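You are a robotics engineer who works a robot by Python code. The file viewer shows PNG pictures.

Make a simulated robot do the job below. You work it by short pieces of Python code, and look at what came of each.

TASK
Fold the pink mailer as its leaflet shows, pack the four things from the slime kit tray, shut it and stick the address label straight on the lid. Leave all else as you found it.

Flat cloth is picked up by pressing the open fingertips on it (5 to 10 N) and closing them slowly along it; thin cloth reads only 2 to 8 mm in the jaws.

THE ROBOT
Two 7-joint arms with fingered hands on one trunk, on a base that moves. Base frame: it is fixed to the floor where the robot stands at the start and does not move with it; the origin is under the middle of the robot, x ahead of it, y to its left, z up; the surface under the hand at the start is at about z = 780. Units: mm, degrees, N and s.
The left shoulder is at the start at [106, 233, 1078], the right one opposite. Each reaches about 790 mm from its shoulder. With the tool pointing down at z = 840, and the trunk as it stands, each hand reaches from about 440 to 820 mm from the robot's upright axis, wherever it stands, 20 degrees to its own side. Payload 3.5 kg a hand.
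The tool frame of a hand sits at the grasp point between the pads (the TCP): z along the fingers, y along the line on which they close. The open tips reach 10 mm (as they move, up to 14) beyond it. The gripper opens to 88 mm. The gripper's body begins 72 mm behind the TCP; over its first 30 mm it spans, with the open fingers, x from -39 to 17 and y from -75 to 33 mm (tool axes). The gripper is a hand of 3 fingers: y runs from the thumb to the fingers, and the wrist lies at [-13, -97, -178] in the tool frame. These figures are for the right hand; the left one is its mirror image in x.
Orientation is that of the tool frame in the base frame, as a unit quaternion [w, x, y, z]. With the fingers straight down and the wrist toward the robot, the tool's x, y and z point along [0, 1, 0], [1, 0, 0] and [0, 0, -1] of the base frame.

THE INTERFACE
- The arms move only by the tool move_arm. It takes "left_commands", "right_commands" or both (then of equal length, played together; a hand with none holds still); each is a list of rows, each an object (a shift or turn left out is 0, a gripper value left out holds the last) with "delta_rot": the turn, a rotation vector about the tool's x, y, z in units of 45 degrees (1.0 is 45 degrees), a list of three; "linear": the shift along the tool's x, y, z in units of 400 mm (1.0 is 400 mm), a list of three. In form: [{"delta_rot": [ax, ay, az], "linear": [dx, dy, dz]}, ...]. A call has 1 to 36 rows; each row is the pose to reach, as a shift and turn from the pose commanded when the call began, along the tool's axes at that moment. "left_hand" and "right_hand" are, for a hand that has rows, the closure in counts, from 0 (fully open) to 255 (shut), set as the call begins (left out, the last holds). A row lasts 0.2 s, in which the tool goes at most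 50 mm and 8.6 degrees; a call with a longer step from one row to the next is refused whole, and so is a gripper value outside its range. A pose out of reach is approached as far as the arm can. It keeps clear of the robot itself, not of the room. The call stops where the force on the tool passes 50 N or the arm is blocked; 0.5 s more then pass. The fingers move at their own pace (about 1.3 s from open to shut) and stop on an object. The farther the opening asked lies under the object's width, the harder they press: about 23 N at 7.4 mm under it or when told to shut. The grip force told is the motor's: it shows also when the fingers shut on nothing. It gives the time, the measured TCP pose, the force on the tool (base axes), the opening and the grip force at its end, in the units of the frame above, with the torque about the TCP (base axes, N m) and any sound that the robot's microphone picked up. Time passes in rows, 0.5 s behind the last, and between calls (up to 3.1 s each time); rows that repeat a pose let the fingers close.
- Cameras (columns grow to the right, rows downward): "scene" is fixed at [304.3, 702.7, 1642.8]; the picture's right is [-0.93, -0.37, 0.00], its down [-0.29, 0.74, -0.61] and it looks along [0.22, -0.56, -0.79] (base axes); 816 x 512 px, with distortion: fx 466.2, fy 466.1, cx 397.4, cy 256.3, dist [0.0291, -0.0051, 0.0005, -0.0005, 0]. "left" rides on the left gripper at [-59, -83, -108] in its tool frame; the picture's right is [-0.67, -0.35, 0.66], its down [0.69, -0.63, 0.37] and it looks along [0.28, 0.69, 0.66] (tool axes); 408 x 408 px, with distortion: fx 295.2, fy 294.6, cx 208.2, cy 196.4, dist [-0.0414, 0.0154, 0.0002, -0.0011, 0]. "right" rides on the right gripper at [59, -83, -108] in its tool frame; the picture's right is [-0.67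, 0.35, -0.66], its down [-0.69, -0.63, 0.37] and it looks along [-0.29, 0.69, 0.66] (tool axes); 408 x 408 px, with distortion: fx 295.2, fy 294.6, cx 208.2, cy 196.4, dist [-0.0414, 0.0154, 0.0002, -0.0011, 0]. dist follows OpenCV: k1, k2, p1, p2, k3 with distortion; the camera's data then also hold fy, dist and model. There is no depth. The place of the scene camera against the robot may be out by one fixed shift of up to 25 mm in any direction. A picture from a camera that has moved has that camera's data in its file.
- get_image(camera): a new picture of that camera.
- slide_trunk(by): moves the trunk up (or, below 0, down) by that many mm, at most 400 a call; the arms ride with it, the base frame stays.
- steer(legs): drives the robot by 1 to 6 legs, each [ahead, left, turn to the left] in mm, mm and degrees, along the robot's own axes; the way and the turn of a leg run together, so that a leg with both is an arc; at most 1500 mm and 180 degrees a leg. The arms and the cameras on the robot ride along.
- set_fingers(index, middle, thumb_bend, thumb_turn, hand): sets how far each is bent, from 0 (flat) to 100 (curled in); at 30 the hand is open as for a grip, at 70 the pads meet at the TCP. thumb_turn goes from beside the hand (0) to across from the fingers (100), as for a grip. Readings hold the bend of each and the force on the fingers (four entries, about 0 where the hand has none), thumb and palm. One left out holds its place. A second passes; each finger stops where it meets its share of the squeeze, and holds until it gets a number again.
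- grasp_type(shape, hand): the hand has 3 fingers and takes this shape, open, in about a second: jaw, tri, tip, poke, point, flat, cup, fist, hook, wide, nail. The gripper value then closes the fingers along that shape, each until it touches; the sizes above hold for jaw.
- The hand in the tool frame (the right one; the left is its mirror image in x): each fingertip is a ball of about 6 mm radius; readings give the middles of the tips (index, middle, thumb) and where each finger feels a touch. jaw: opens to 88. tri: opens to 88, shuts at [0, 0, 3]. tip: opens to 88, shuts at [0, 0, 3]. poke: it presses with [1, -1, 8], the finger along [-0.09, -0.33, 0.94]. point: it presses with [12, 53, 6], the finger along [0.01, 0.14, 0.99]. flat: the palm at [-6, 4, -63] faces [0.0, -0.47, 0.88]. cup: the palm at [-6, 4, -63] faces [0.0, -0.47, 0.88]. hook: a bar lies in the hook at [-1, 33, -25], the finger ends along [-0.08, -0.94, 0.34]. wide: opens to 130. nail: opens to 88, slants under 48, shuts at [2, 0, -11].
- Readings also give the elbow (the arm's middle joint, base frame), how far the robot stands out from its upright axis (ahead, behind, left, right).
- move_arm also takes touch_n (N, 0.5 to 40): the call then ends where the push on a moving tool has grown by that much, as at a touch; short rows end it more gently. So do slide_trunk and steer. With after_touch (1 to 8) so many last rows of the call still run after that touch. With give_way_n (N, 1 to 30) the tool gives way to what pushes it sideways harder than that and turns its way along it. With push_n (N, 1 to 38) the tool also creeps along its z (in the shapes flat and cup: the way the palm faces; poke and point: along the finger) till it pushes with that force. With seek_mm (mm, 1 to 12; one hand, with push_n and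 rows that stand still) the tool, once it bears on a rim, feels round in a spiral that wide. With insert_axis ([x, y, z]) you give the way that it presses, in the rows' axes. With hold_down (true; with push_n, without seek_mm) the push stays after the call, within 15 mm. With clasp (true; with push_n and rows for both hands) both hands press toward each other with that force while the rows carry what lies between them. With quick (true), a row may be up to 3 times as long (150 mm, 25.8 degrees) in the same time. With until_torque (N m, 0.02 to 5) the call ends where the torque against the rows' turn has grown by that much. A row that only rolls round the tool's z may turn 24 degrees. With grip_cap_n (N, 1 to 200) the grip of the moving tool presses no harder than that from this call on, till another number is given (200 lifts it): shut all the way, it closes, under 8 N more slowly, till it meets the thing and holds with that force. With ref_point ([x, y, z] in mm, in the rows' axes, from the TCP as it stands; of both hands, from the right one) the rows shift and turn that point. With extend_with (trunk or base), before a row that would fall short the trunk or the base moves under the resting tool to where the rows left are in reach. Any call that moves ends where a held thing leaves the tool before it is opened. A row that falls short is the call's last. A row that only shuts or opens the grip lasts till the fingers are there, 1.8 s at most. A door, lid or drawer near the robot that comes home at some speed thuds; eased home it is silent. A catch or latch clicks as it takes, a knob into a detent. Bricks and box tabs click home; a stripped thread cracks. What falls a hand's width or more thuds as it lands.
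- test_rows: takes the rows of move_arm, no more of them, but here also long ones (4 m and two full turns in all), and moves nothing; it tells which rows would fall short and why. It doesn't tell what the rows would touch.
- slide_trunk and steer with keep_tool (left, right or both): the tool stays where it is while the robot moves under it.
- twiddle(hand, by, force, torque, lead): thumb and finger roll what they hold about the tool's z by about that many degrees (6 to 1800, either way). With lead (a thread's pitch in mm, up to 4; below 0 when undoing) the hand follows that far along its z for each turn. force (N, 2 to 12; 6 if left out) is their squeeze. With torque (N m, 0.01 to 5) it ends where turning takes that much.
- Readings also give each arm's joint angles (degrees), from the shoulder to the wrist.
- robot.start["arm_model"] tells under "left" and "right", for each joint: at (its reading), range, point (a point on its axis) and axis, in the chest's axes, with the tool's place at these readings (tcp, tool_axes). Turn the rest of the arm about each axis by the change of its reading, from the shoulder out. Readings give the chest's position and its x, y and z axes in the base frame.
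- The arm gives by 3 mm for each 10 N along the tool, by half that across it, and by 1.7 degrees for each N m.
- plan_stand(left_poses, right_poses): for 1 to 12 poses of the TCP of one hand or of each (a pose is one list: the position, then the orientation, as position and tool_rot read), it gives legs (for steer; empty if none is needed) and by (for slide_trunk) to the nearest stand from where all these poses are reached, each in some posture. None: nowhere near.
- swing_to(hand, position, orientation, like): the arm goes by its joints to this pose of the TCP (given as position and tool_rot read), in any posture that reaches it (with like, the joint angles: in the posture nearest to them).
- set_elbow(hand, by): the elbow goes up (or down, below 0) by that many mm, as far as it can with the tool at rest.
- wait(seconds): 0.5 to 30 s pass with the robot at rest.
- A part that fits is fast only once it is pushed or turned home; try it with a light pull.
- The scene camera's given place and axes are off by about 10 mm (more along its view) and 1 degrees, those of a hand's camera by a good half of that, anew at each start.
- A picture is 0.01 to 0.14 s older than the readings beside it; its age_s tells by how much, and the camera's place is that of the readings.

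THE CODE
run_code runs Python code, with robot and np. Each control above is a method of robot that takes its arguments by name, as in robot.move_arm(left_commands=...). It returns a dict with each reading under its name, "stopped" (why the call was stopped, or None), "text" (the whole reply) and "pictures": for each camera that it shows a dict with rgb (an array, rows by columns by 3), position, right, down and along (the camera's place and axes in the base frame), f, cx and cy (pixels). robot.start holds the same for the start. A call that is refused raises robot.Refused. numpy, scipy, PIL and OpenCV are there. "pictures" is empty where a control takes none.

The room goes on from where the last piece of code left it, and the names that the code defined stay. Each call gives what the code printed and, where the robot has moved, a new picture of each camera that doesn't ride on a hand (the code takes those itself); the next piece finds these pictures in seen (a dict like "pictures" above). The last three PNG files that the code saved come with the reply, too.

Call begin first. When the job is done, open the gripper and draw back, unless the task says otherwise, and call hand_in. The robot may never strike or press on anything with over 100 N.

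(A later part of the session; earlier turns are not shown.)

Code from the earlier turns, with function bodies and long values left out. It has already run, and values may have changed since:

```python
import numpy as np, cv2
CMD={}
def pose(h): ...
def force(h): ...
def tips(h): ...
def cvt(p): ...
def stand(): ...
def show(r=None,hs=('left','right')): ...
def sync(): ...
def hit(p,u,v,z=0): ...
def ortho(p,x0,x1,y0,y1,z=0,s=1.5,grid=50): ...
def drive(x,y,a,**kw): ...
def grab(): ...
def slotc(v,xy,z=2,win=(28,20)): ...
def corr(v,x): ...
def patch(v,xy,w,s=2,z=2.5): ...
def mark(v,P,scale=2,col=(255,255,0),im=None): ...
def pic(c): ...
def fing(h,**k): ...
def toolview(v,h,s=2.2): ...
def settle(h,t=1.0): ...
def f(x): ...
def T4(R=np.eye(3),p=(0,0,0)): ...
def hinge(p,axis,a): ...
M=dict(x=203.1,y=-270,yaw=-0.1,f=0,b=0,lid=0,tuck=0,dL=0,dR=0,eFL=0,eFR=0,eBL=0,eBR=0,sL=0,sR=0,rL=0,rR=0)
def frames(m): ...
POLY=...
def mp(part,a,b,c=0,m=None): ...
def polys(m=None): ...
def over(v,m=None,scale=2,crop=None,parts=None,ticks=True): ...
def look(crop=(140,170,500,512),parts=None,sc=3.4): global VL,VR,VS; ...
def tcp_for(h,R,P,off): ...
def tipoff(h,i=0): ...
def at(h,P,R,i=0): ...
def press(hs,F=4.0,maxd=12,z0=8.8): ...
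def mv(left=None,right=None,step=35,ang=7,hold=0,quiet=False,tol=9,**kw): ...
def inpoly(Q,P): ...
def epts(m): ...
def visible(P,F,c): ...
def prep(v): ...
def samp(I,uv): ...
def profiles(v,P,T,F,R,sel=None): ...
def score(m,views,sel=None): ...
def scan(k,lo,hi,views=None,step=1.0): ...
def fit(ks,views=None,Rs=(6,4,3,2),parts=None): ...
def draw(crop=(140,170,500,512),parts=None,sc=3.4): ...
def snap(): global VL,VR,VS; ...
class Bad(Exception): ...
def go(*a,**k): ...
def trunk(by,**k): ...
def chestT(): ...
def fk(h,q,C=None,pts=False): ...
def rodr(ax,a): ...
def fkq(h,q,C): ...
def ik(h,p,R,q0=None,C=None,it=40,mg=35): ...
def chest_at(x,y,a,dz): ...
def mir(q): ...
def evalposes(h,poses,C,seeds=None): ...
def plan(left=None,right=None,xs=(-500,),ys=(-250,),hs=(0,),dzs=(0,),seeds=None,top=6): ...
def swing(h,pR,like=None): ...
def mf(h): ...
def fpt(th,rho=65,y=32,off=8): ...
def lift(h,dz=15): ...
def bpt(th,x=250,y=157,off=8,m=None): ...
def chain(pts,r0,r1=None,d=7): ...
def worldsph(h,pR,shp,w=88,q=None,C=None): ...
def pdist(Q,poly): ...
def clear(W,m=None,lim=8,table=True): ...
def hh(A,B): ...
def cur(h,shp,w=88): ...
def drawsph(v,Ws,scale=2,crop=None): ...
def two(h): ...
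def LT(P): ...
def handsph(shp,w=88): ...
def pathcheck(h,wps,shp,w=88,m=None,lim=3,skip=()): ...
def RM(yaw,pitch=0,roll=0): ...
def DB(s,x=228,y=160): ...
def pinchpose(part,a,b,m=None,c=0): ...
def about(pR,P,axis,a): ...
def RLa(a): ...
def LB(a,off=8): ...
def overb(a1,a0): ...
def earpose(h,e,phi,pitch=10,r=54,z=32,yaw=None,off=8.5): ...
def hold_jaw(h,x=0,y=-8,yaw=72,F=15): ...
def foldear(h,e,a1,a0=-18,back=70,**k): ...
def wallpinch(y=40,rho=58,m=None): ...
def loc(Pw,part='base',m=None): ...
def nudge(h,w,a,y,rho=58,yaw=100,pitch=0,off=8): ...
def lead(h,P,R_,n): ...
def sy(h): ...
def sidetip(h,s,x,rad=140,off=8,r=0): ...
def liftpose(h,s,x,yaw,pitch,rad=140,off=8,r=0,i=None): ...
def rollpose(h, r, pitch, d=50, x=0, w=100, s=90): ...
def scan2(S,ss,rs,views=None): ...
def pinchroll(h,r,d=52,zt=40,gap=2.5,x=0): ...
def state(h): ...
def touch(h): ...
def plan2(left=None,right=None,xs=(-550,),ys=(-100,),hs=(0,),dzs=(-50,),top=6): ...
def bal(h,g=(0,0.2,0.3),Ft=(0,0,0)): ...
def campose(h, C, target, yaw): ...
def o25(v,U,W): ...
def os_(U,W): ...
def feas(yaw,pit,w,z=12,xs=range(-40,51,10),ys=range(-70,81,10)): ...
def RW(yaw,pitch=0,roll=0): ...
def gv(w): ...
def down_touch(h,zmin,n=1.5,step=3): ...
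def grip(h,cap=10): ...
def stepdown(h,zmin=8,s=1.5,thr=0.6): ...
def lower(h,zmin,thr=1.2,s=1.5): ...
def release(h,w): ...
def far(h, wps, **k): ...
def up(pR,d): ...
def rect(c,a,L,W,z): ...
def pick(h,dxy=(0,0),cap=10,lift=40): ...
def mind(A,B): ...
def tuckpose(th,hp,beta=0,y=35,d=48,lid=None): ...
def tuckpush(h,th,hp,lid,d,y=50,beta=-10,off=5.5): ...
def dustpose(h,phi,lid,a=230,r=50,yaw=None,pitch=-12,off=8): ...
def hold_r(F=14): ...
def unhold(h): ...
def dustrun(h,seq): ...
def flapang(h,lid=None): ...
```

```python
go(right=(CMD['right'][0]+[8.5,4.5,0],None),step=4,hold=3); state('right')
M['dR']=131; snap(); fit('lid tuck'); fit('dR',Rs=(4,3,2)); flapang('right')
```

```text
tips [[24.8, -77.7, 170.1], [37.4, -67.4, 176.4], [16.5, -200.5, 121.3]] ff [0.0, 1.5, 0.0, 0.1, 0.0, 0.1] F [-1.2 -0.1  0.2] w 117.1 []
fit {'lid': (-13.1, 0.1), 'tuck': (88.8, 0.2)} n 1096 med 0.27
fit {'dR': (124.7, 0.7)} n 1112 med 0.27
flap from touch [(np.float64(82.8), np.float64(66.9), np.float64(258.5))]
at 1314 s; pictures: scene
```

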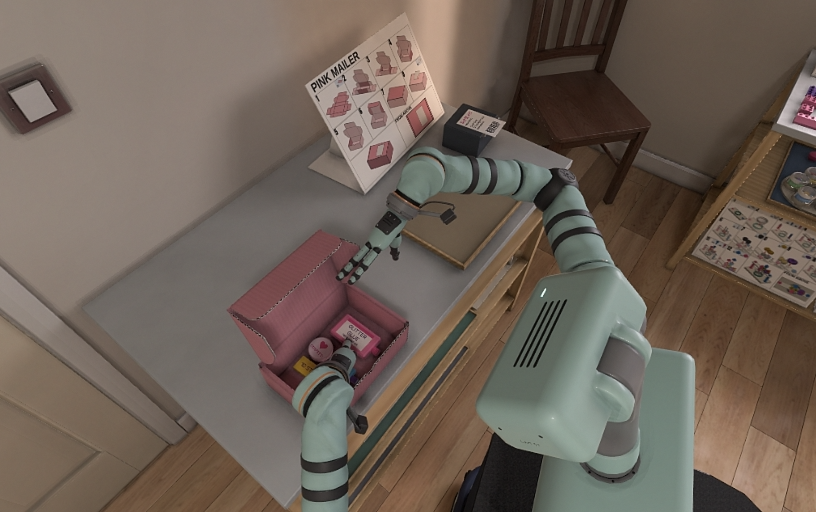

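```python
M['dR']=85; scan('dR',70,135); fit('lid tuck dR'); touch('right'); draw(crop=(250,170,470,390),sc=5)
```

```text
scan dR [(124.0, 2.1), (106.0, 1.6), (83.0, 1.6)]
fit {'lid': (-13.2, 0.1), 'tuck': (89.0, 0.2), 'dR': (124.0, 0.6)} n 1112 med 0.26
  touch [None, [41.0, -117.9, 194.4], None] bend [0.0, 0.0, 32.0, 100.0] grip 0.8 tq [0.02, -0.12, 0.01]
at 1314 s; pictures: a.png, b.png
```

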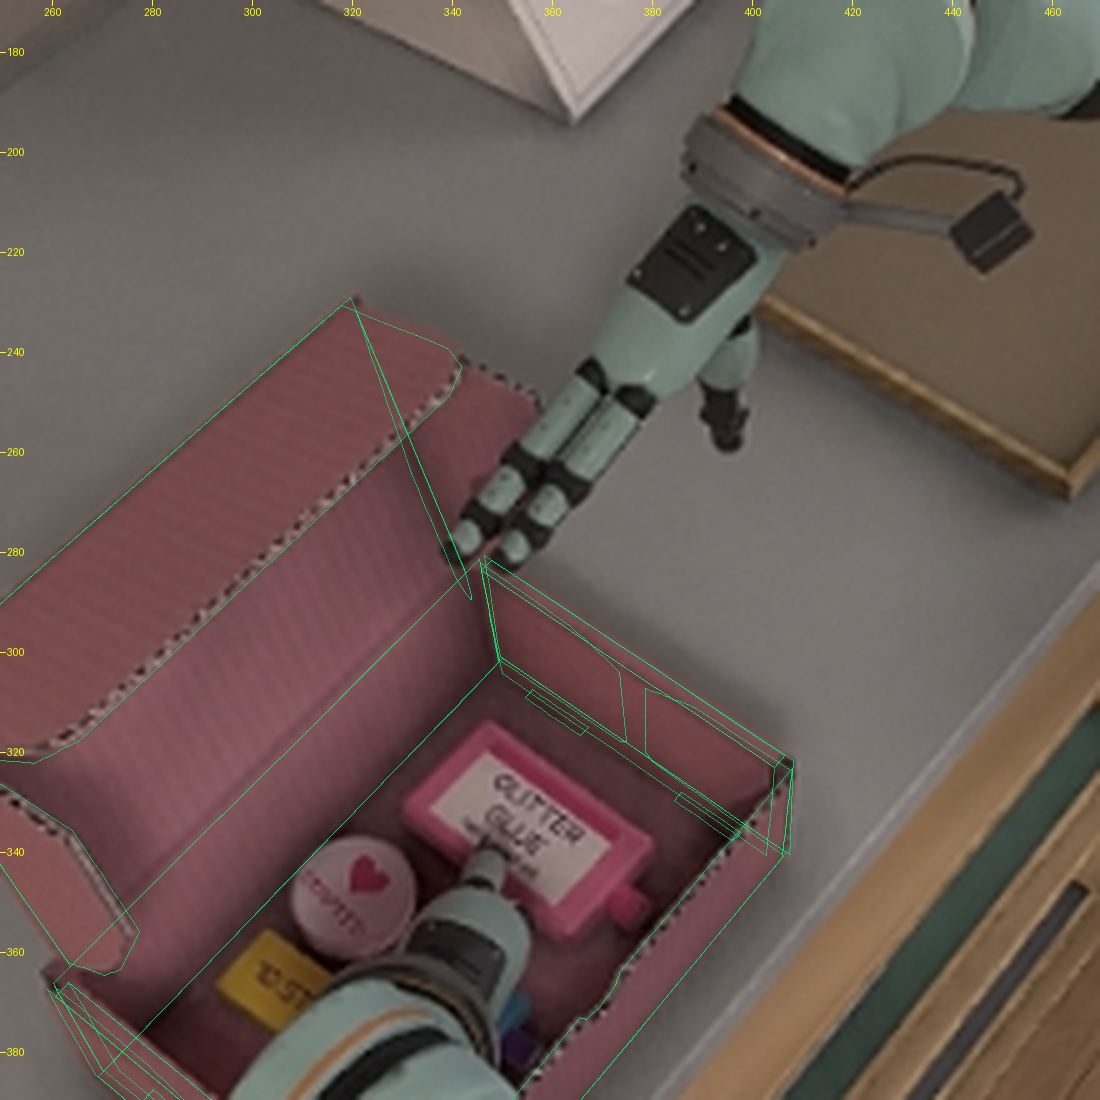

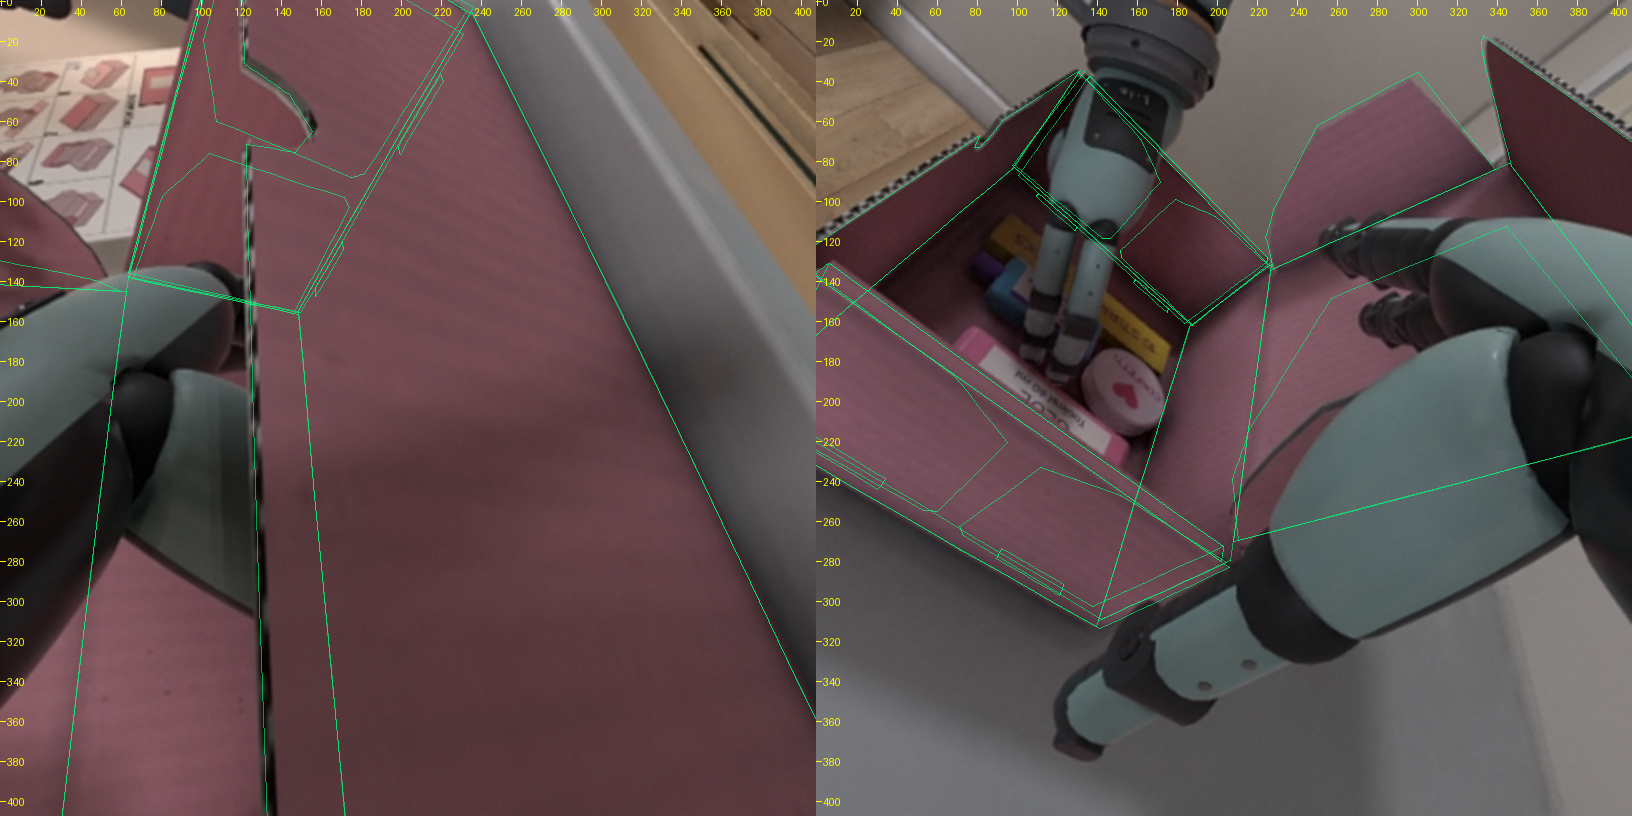

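```python
c=CMD['right']
go(right=[(c[0]+[-32,0,0],None),(c[0]+[-45,-10,0],None)],step=6,hold=2); state('right')
go(right=[(c[0]+[-45,-65,0],None)],step=10,hold=2); state('right')
M['dR']=88; M['lid']=-8; snap(); scan('lid',-20,10); scan('dR',70,110); fit('lid tuck dR'); fit('x y yaw lid tuck dR dL'); draw(crop=(170,150,530,492)); print(POLY['dR'],POLY['tuck'])
```

```text
tips [[-21.0, -85.2, 173.0], [-1.7, -79.9, 169.6], [-29.3, -208.7, 122.2]] ff [0.0, 0.0, 0.0, 0.1, 0.1, 0.0] F [-0.  -0.3 -0. ] w 117.8 []
  tips [[-21.4, -141.5, 174.0], [-2.1, -136.2, 170.6], [-28.7, -263.9, 122.6]] ff [0.0, 0.1, 0.1, 0.1, 0.0, 0.0] F [0.2 0.2 0.2] w 117.8 []
scan lid [(-8.0, 83.8)]
scan dR [(76.0, 8.6), (110.0, -4.4)]
fit {'lid': (-8.2, 0.1), 'tuck': (88.9, 0.2), 'dR': (76.5, 0.7)} n 1149 med 0.3
fit {'x': (95.7, 0.1), 'y': (-243.8, 0.2), 'yaw': (0.7, 0.1), 'lid': (-8.1, 0.1), 'tuck': (88.8, 0.2), 'dR': (77.0, 0.6), 'dL': (96.1, 0.5)} n 1155 med 0.15
[(158, -107.7), (164, -130), (177, -145), (221, -177.7), (277, -177.7), (299, -107.7)] [(306.5, 103), (362, 103), (374, 98), (380.4, 85), (380.4, -85), (374, -98), (362, -103), (306.5, -103)]
at 1321 s; pictures: scene, a.png, b.png
```

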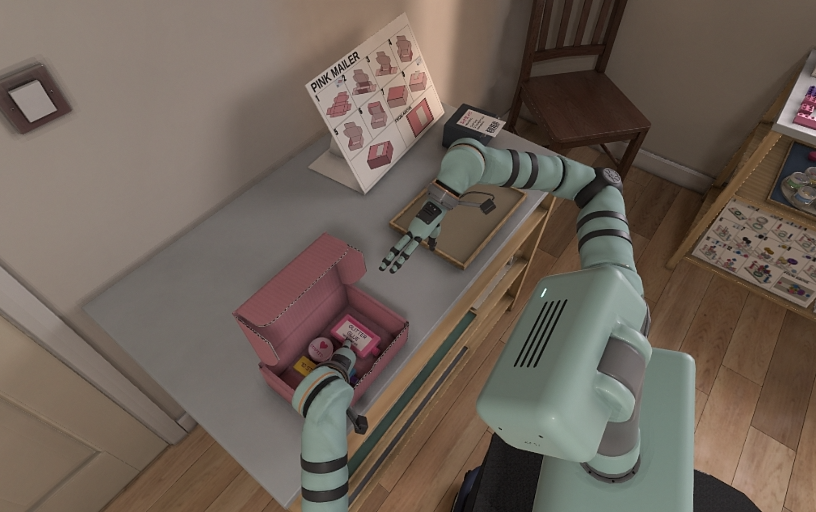

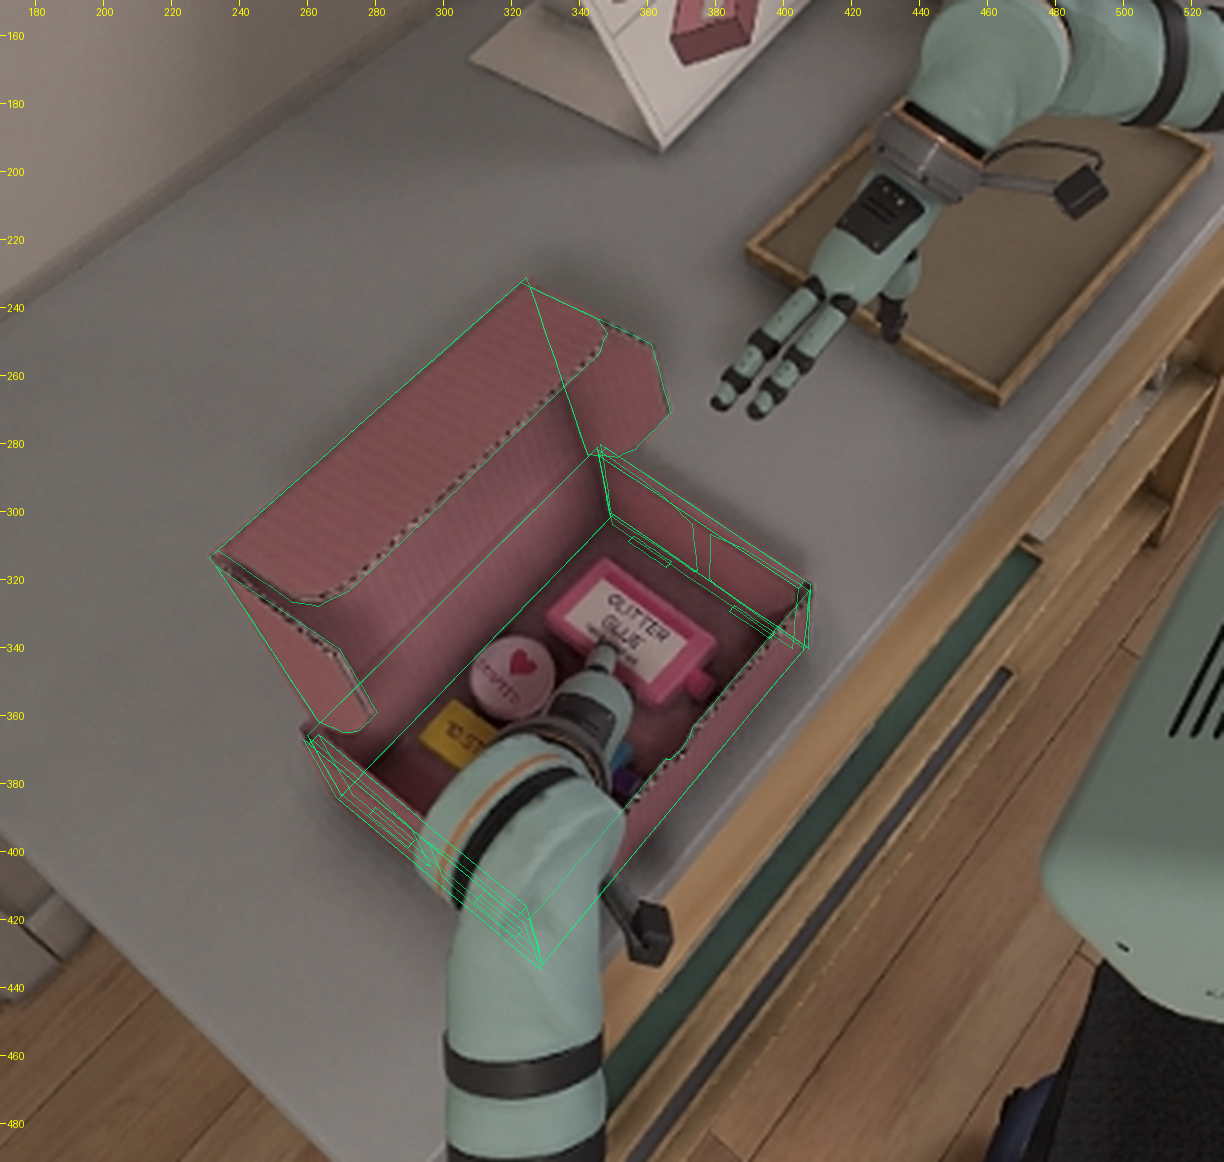

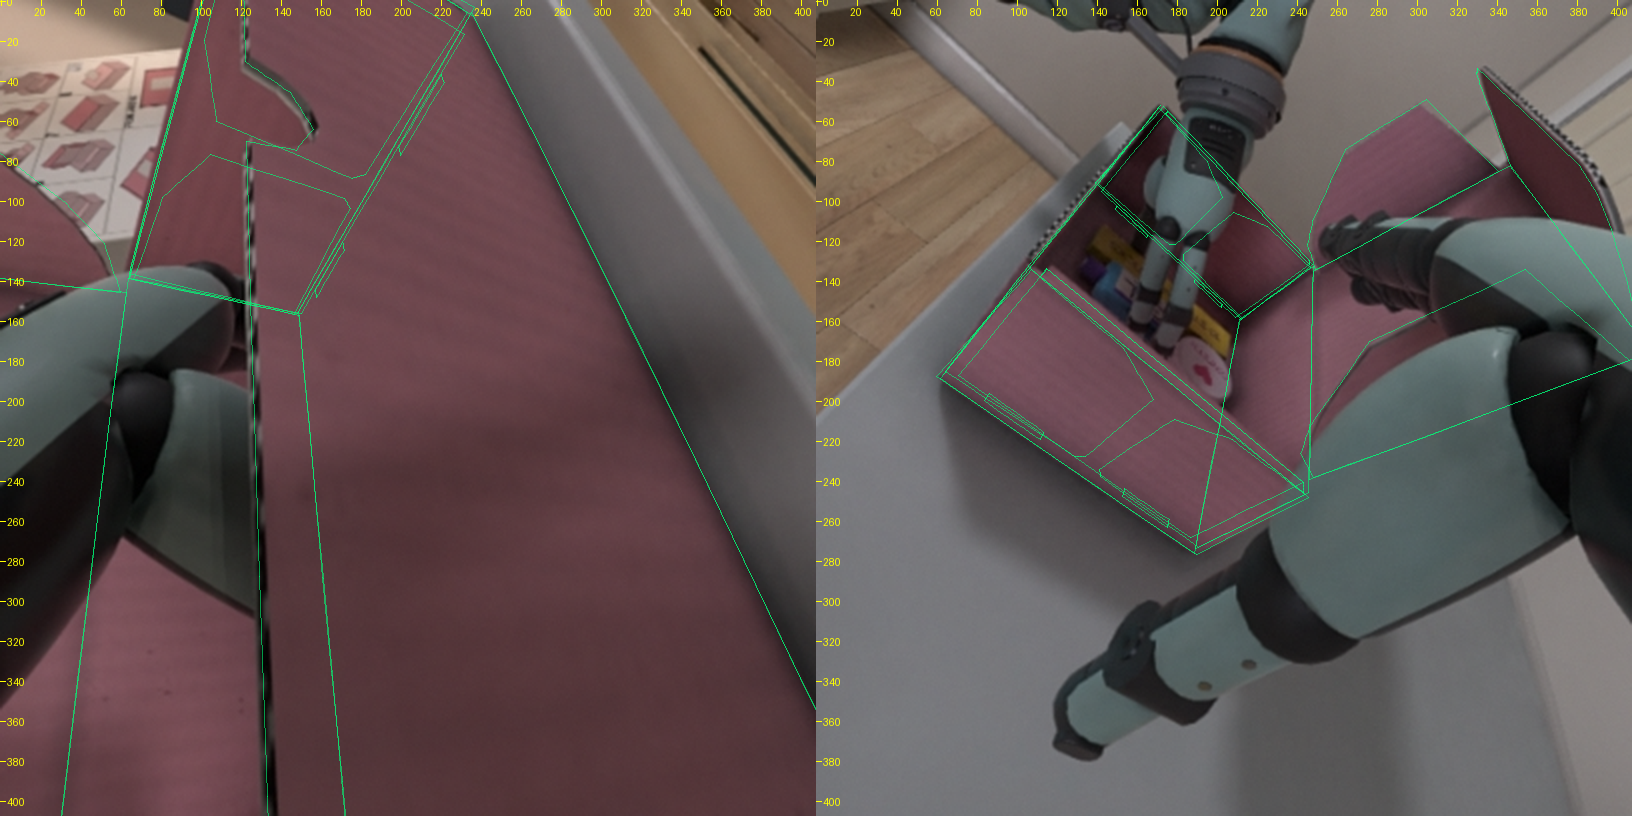

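```python
TM=np.array([-9.1,88.9,-15.8])
def dp2(phi,lid,a=236,r=42,off=7.5):
    m={**M,'dR':phi,'lid':lid}; R_=RM(np.interp(phi,[77,100,133],[92,80,60]),-12)
    return (mp('dR',a,-(107.7+r),-off,m)-R_@TM,R_)
seq=[dp2(55,-8),dp2(77,-8),dp2(90,-8),dp2(105,-9),dp2(118,-11),dp2(133,-14)]
q=None
for s in seq:
    q,e,mg=ik('right',*s,q0=q); print(np.round(s[0]),round(mg),round(e,1))
pathcheck('right',seq[:1],'two',lim=6)
go(right=seq[:1],step=12,hold=1); state('right')
go(right=seq[1:5],step=6,ang=4,hold=2); state('right')
M['dR']=118; M['lid']=-11; snap(); scan('lid',-22,5); fit('lid tuck'); flapang('right'); print([np.round(loc(t,'dR'),1).tolist() for t in tips('right')[:2]])
```

```text
[ 155. -465.  130.] 54 0.1
[ 146. -452.  132.] 51 0.5
[ 133. -441.  132.] 43 0.0
[ 122. -427.  133.] 35 0.1
[ 116. -413.  133.] 28 0.2
[ 114. -396.  133.] 14 0.1
path right margin 34 {}
  tips [[41.0, -143.4, 165.6], [59.2, -135.0, 162.3], [56.0, -265.7, 115.2]] ff [0.0, 0.0, 0.0, 0.1, 0.0, 0.0] F [-1.3  0.3  0.2] w 117.8 []
  tips [[33.6, -92.0, 168.8], [58.5, -89.1, 170.8], [0.5, -210.4, 117.6]] ff [0.1, 1.5, 0.1, 0.1, 0.0, 0.0] F [-0.5 -1.4 -0.3] w 117.8 []
scan lid [(-12.0, 104.1), (4.0, 13.4)]
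fit {'lid': (-12.0, 0.1), 'tuck': (88.7, 0.2)} n 1107 med 0.22
flap from touch [(np.float64(122.0), np.float64(43.8), np.float64(245.8))]
[[233.1, -172.8, -16.9], [240.8, -153.2, -3.1]]
at 1330 s; pictures: scene
```

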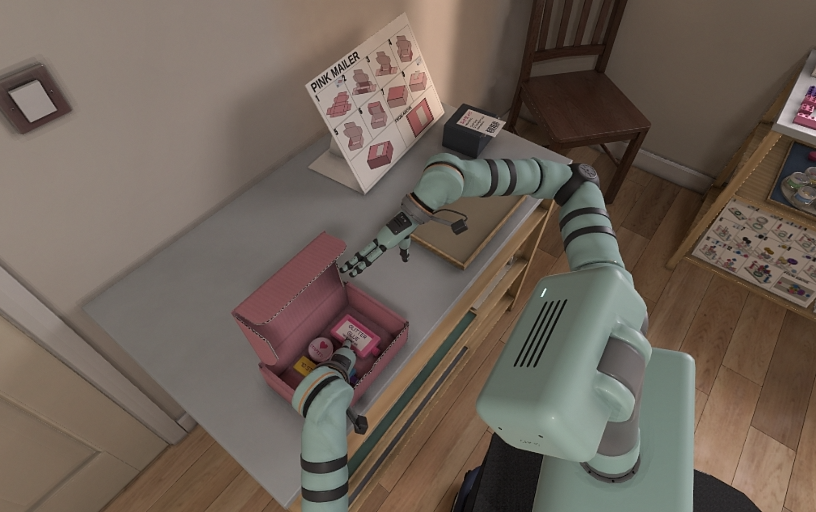

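```python
def chk():
    snap(); scan('lid',-22,5); fit('lid tuck'); flapang('right'); print([np.round(loc(t,'lid'),1).tolist() for t in tips('right')[:2]])
go(right=[dp2(125,-12),dp2(131,-13)],step=4,ang=4,hold=3); state('right'); M['dR']=130; chk(); draw(crop=(250,170,470,390),sc=5)
```

```text
tips [[39.0, -81.0, 166.9], [58.0, -80.3, 168.1], [-12.1, -194.0, 117.1]] ff [0.0, 1.5, 0.1, 0.0, 0.1, 0.1] F [-0.7 -1.6 -0.3] w 117.8 []
scan lid [(-16.0, 96.6), (5.0, 21.0)]
fit {'lid': (-15.8, 0.1), 'tuck': (88.5, 0.3)} n 1044 med 0.39
flap from touch [(np.float64(128.8), np.float64(52.7), np.float64(239.6))]
[[228.3, -81.0, 64.6], [235.1, -80.3, 46.9]]
at 1335 s; pictures: scene, a.png, b.png
```

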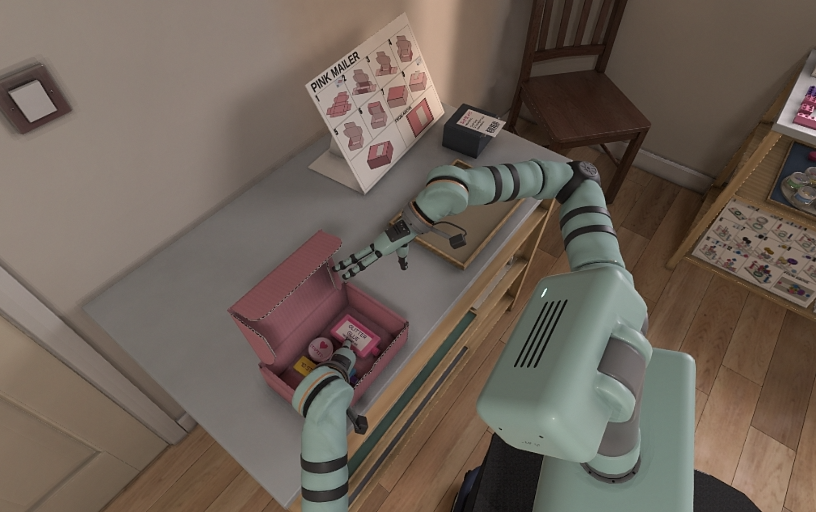

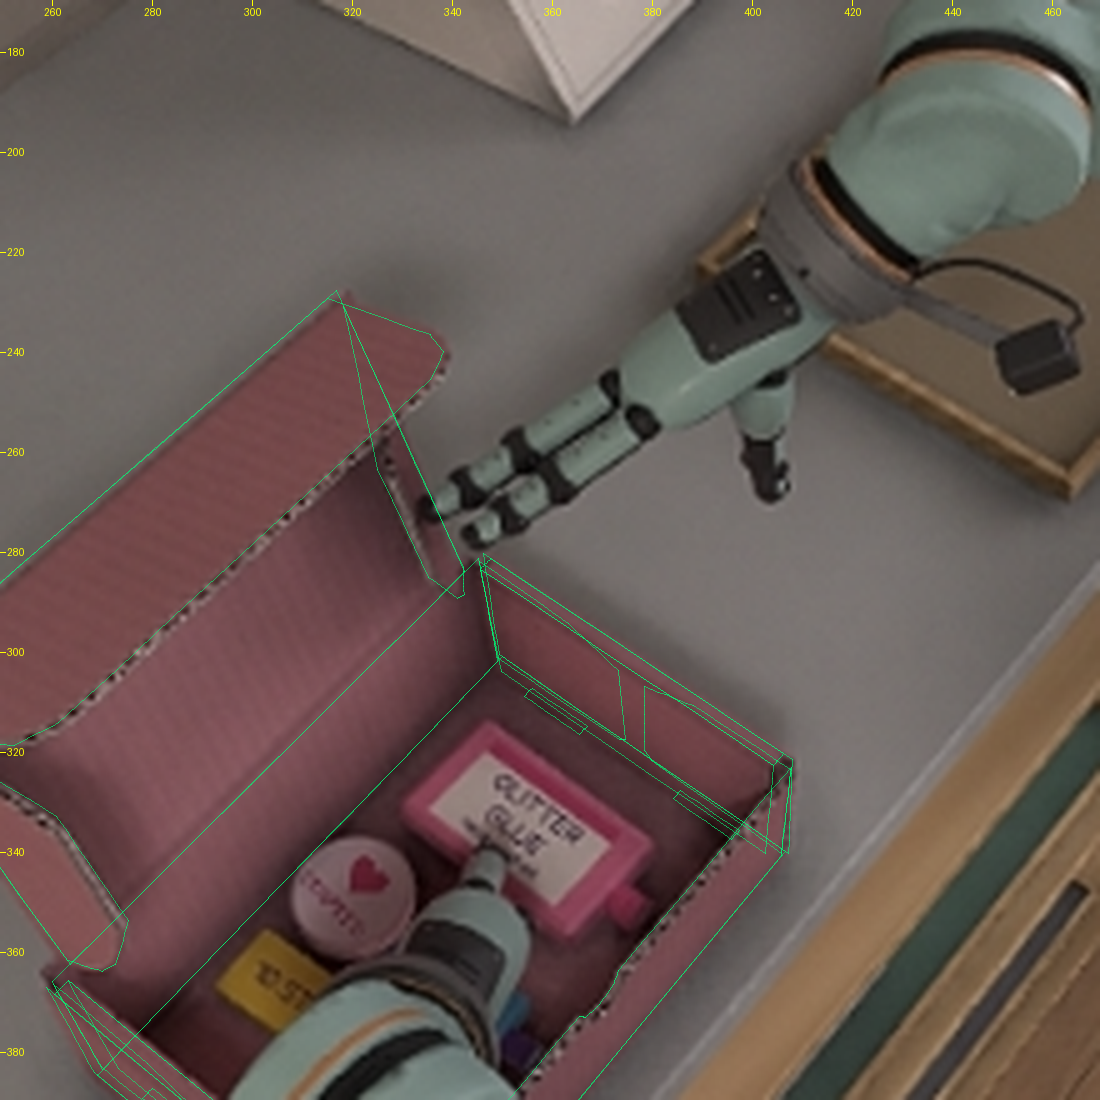

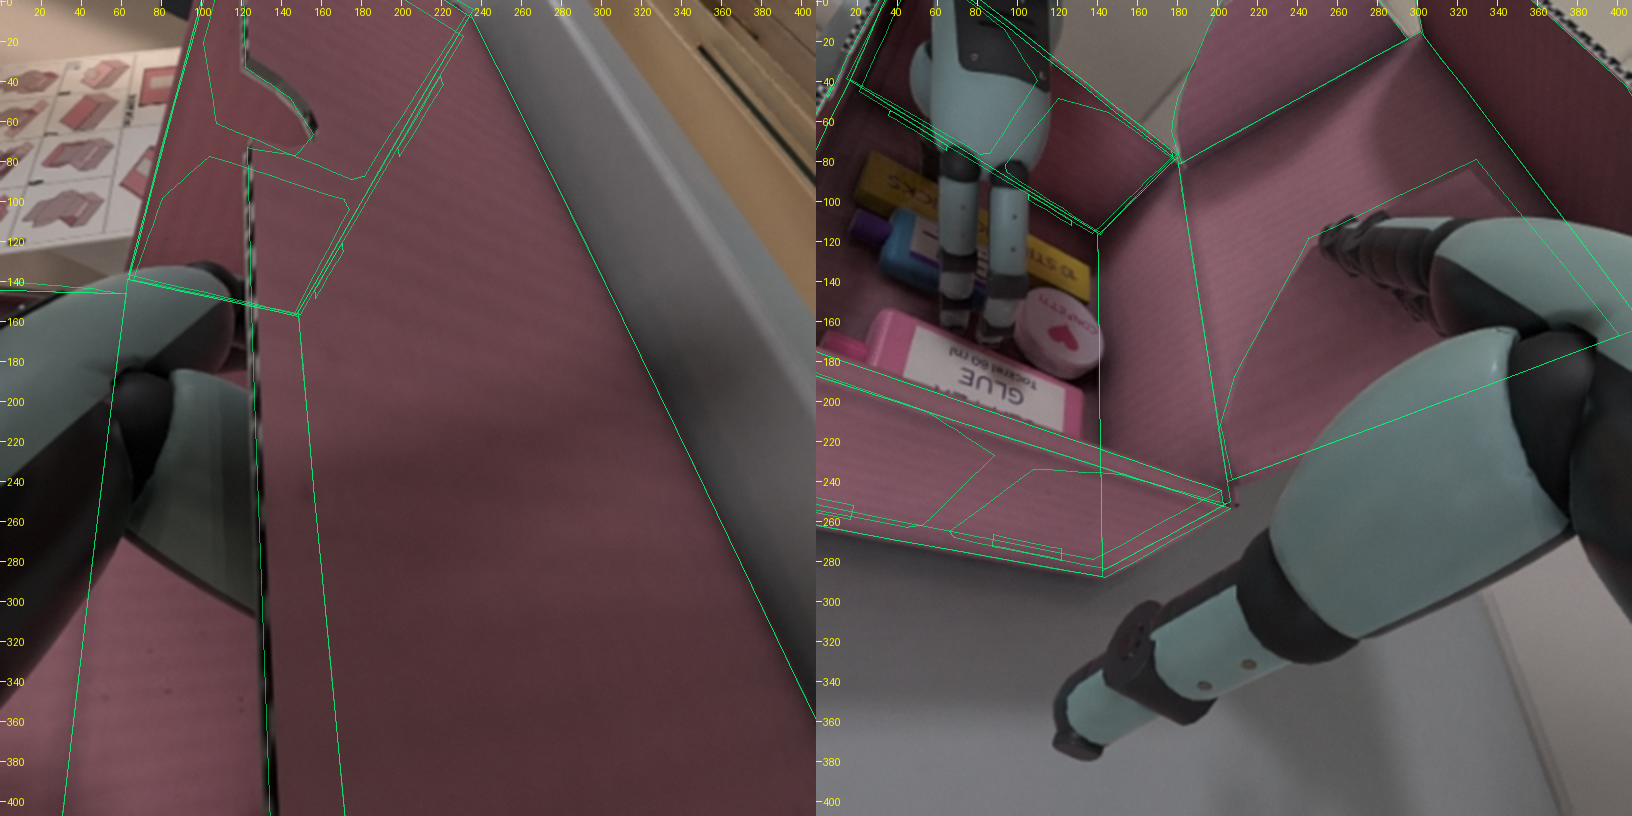

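```python
go(right=(CMD['right'][0]+[5.5,2.5,0],None),step=3,hold=3); state('right'); chk()
go(right=[dp2(128,-14),dp2(118,-11),dp2(105,-9),dp2(90,-8),dp2(70,-8)],step=3,ang=2.5,hold=3); state('right')
M['dR']=95; M['lid']=-8; snap(); scan('lid',-20,10); scan('dR',75,115); fit('lid tuck dR'); fit('x y yaw lid tuck dR dL'); draw(crop=(170,150,530,492))
```

```text
tips [[45.4, -79.7, 166.2], [70.5, -80.2, 173.8], [-5.6, -192.6, 116.2]] ff [0.1, 2.1, 0.1, 0.0, 0.0, 0.0] F [-1.4 -1.1 -0.1] w 117.8 []
scan lid [(-15.0, 89.2), (5.0, 25.5)]
fit {'lid': (-14.8, 0.1), 'tuck': (87.9, 0.3)} n 1018 med 0.33
flap from touch [(np.float64(139.5), np.float64(42.2), np.float64(249.2))]
[[230.6, -79.7, 57.0], [244.9, -80.2, 35.0]]
  tips [[34.5, -135.7, 164.6], [53.0, -127.7, 161.3], [49.6, -257.7, 116.4]] ff [0.0, 0.0, 0.1, 0.0, 0.0, 0.0] F [0.2 0.  0.1] w 117.7 []
scan lid [(-9.0, 93.1)]
scan dR [(105.0, 11.2), (75.0, -0.0)]
fit {'lid': (-8.7, 0.1), 'tuck': (88.8, 0.3), 'dR': (105.4, 0.5)} n 1091 med 0.23
fit {'x': (94.6, 0.1), 'y': (-243.7, 0.2), 'yaw': (0.7, 0.1), 'lid': (-9.0, 0.1), 'tuck': (89.7, 0.3), 'dR': (105.8, 0.5), 'dL': (95.8, 0.5)} n 1104 med 0.26
at 1347 s; pictures: scene, a.png, b.png
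```

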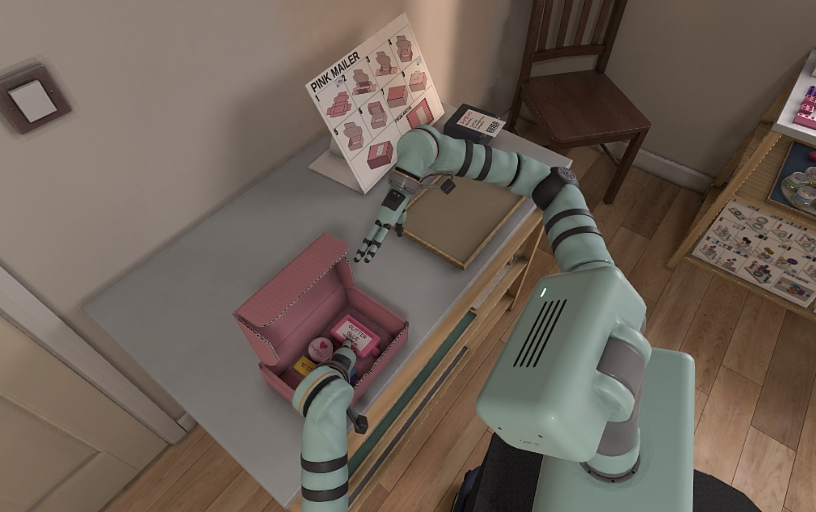

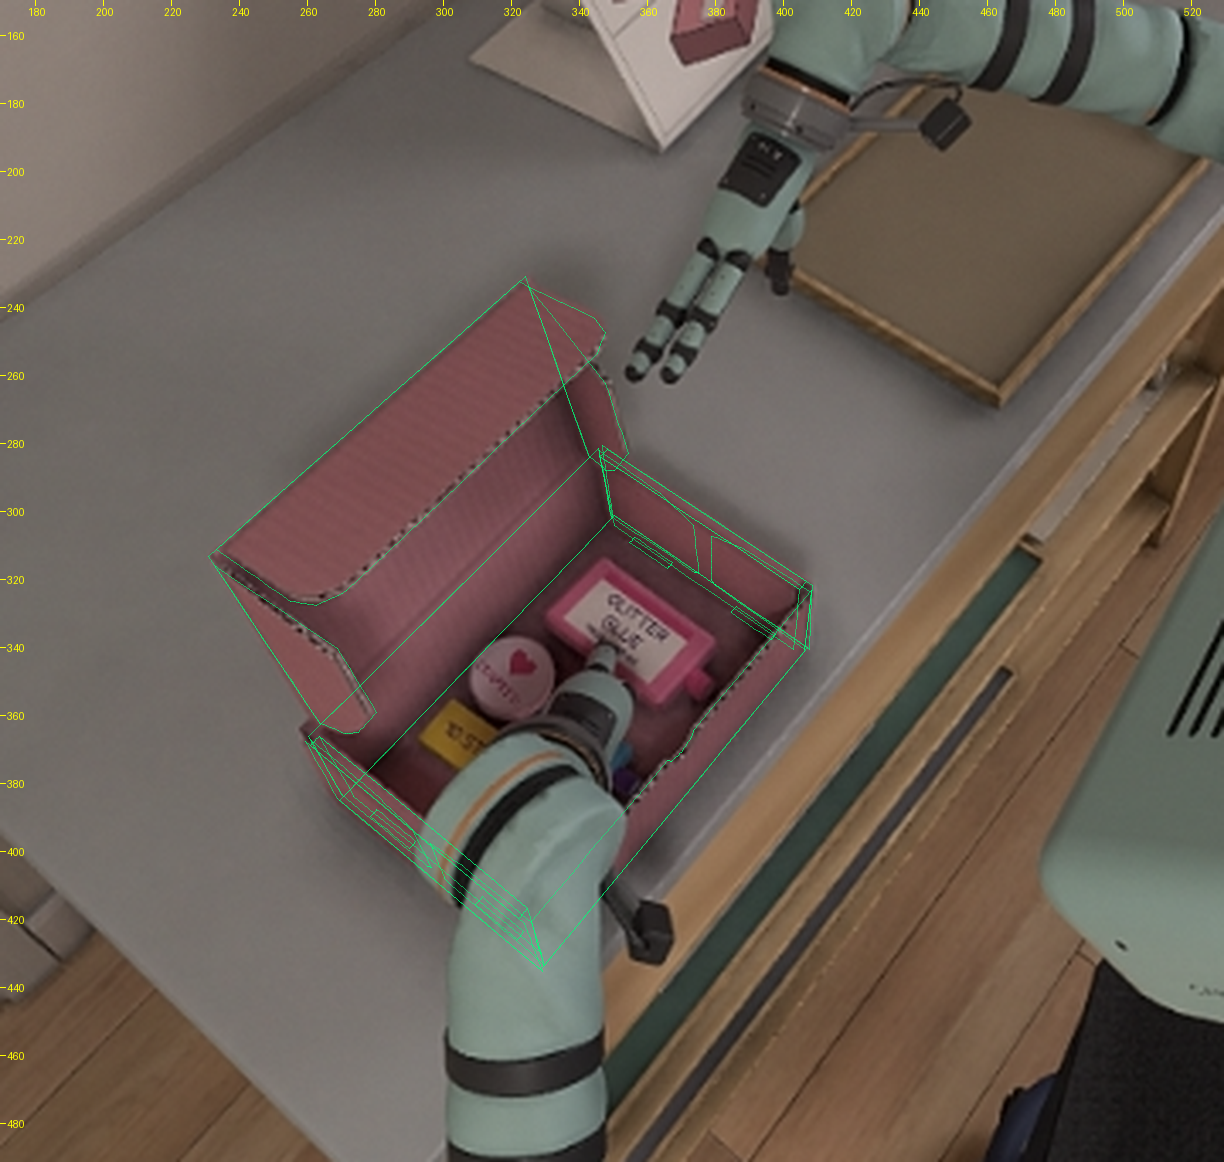

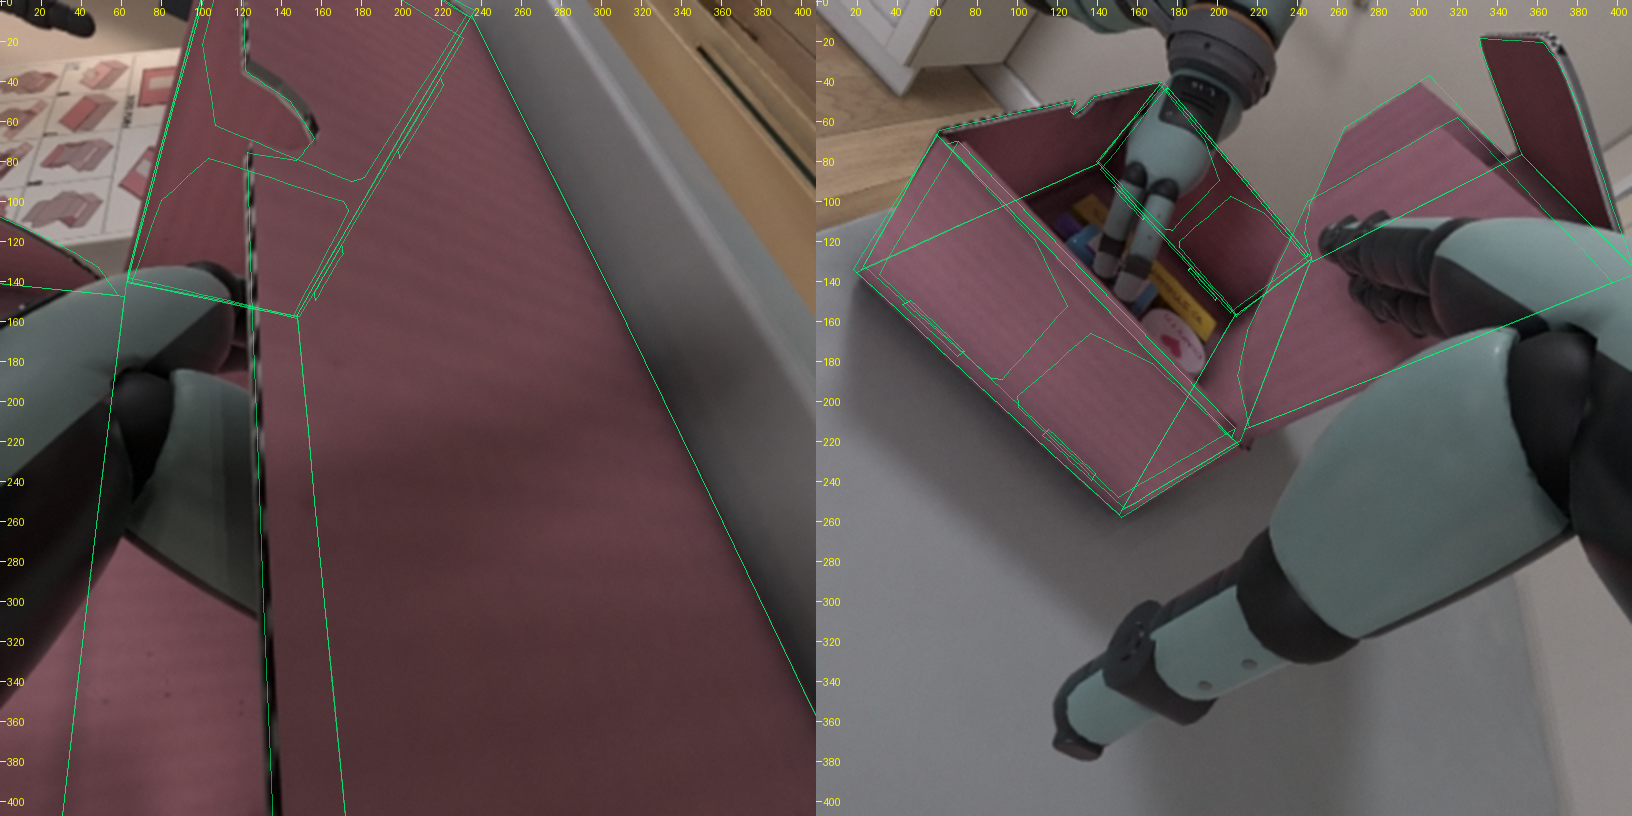

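```python
mv(left=(CMD['left'][0]+[0,0,7],None),step=4,hold=2,quiet=None); sy('left'); c=CMD['left']
wp=[(c[0]+[-4,0,25],None),(c[0]+[-14,0,70],None),(c[0]+[-30,0,120],None),(c[0]+[-120,40,140],None)]
w=pathcheck('left',wp,'jaw',w=88,lim=4); assert not [k for k in w if k[1] not in('base','table')]
go(left=wp,step=15,hold=2)
c=CMD['right']; go(right=(c[0]+[-70,0,20],None),step=15,hold=2)
snap(); fit('x y yaw b lid tuck dR dL'); draw(crop=(270,240,430,400),sc=7)
```

```text
path left margin 13 {}
fit {'x': (95.2, 0.1), 'y': (-242.9, 0.1), 'yaw': (0.7, 0.1), 'b': (86.9, 0.5), 'lid': (-5.9, 0.7), 'tuck': (88.7, 0.4), 'dR': (105.8, 0.5), 'dL': (93.8, 0.4)} n 1452 med 0.23
at 1356 s; pictures: scene, a.png, b.png
```

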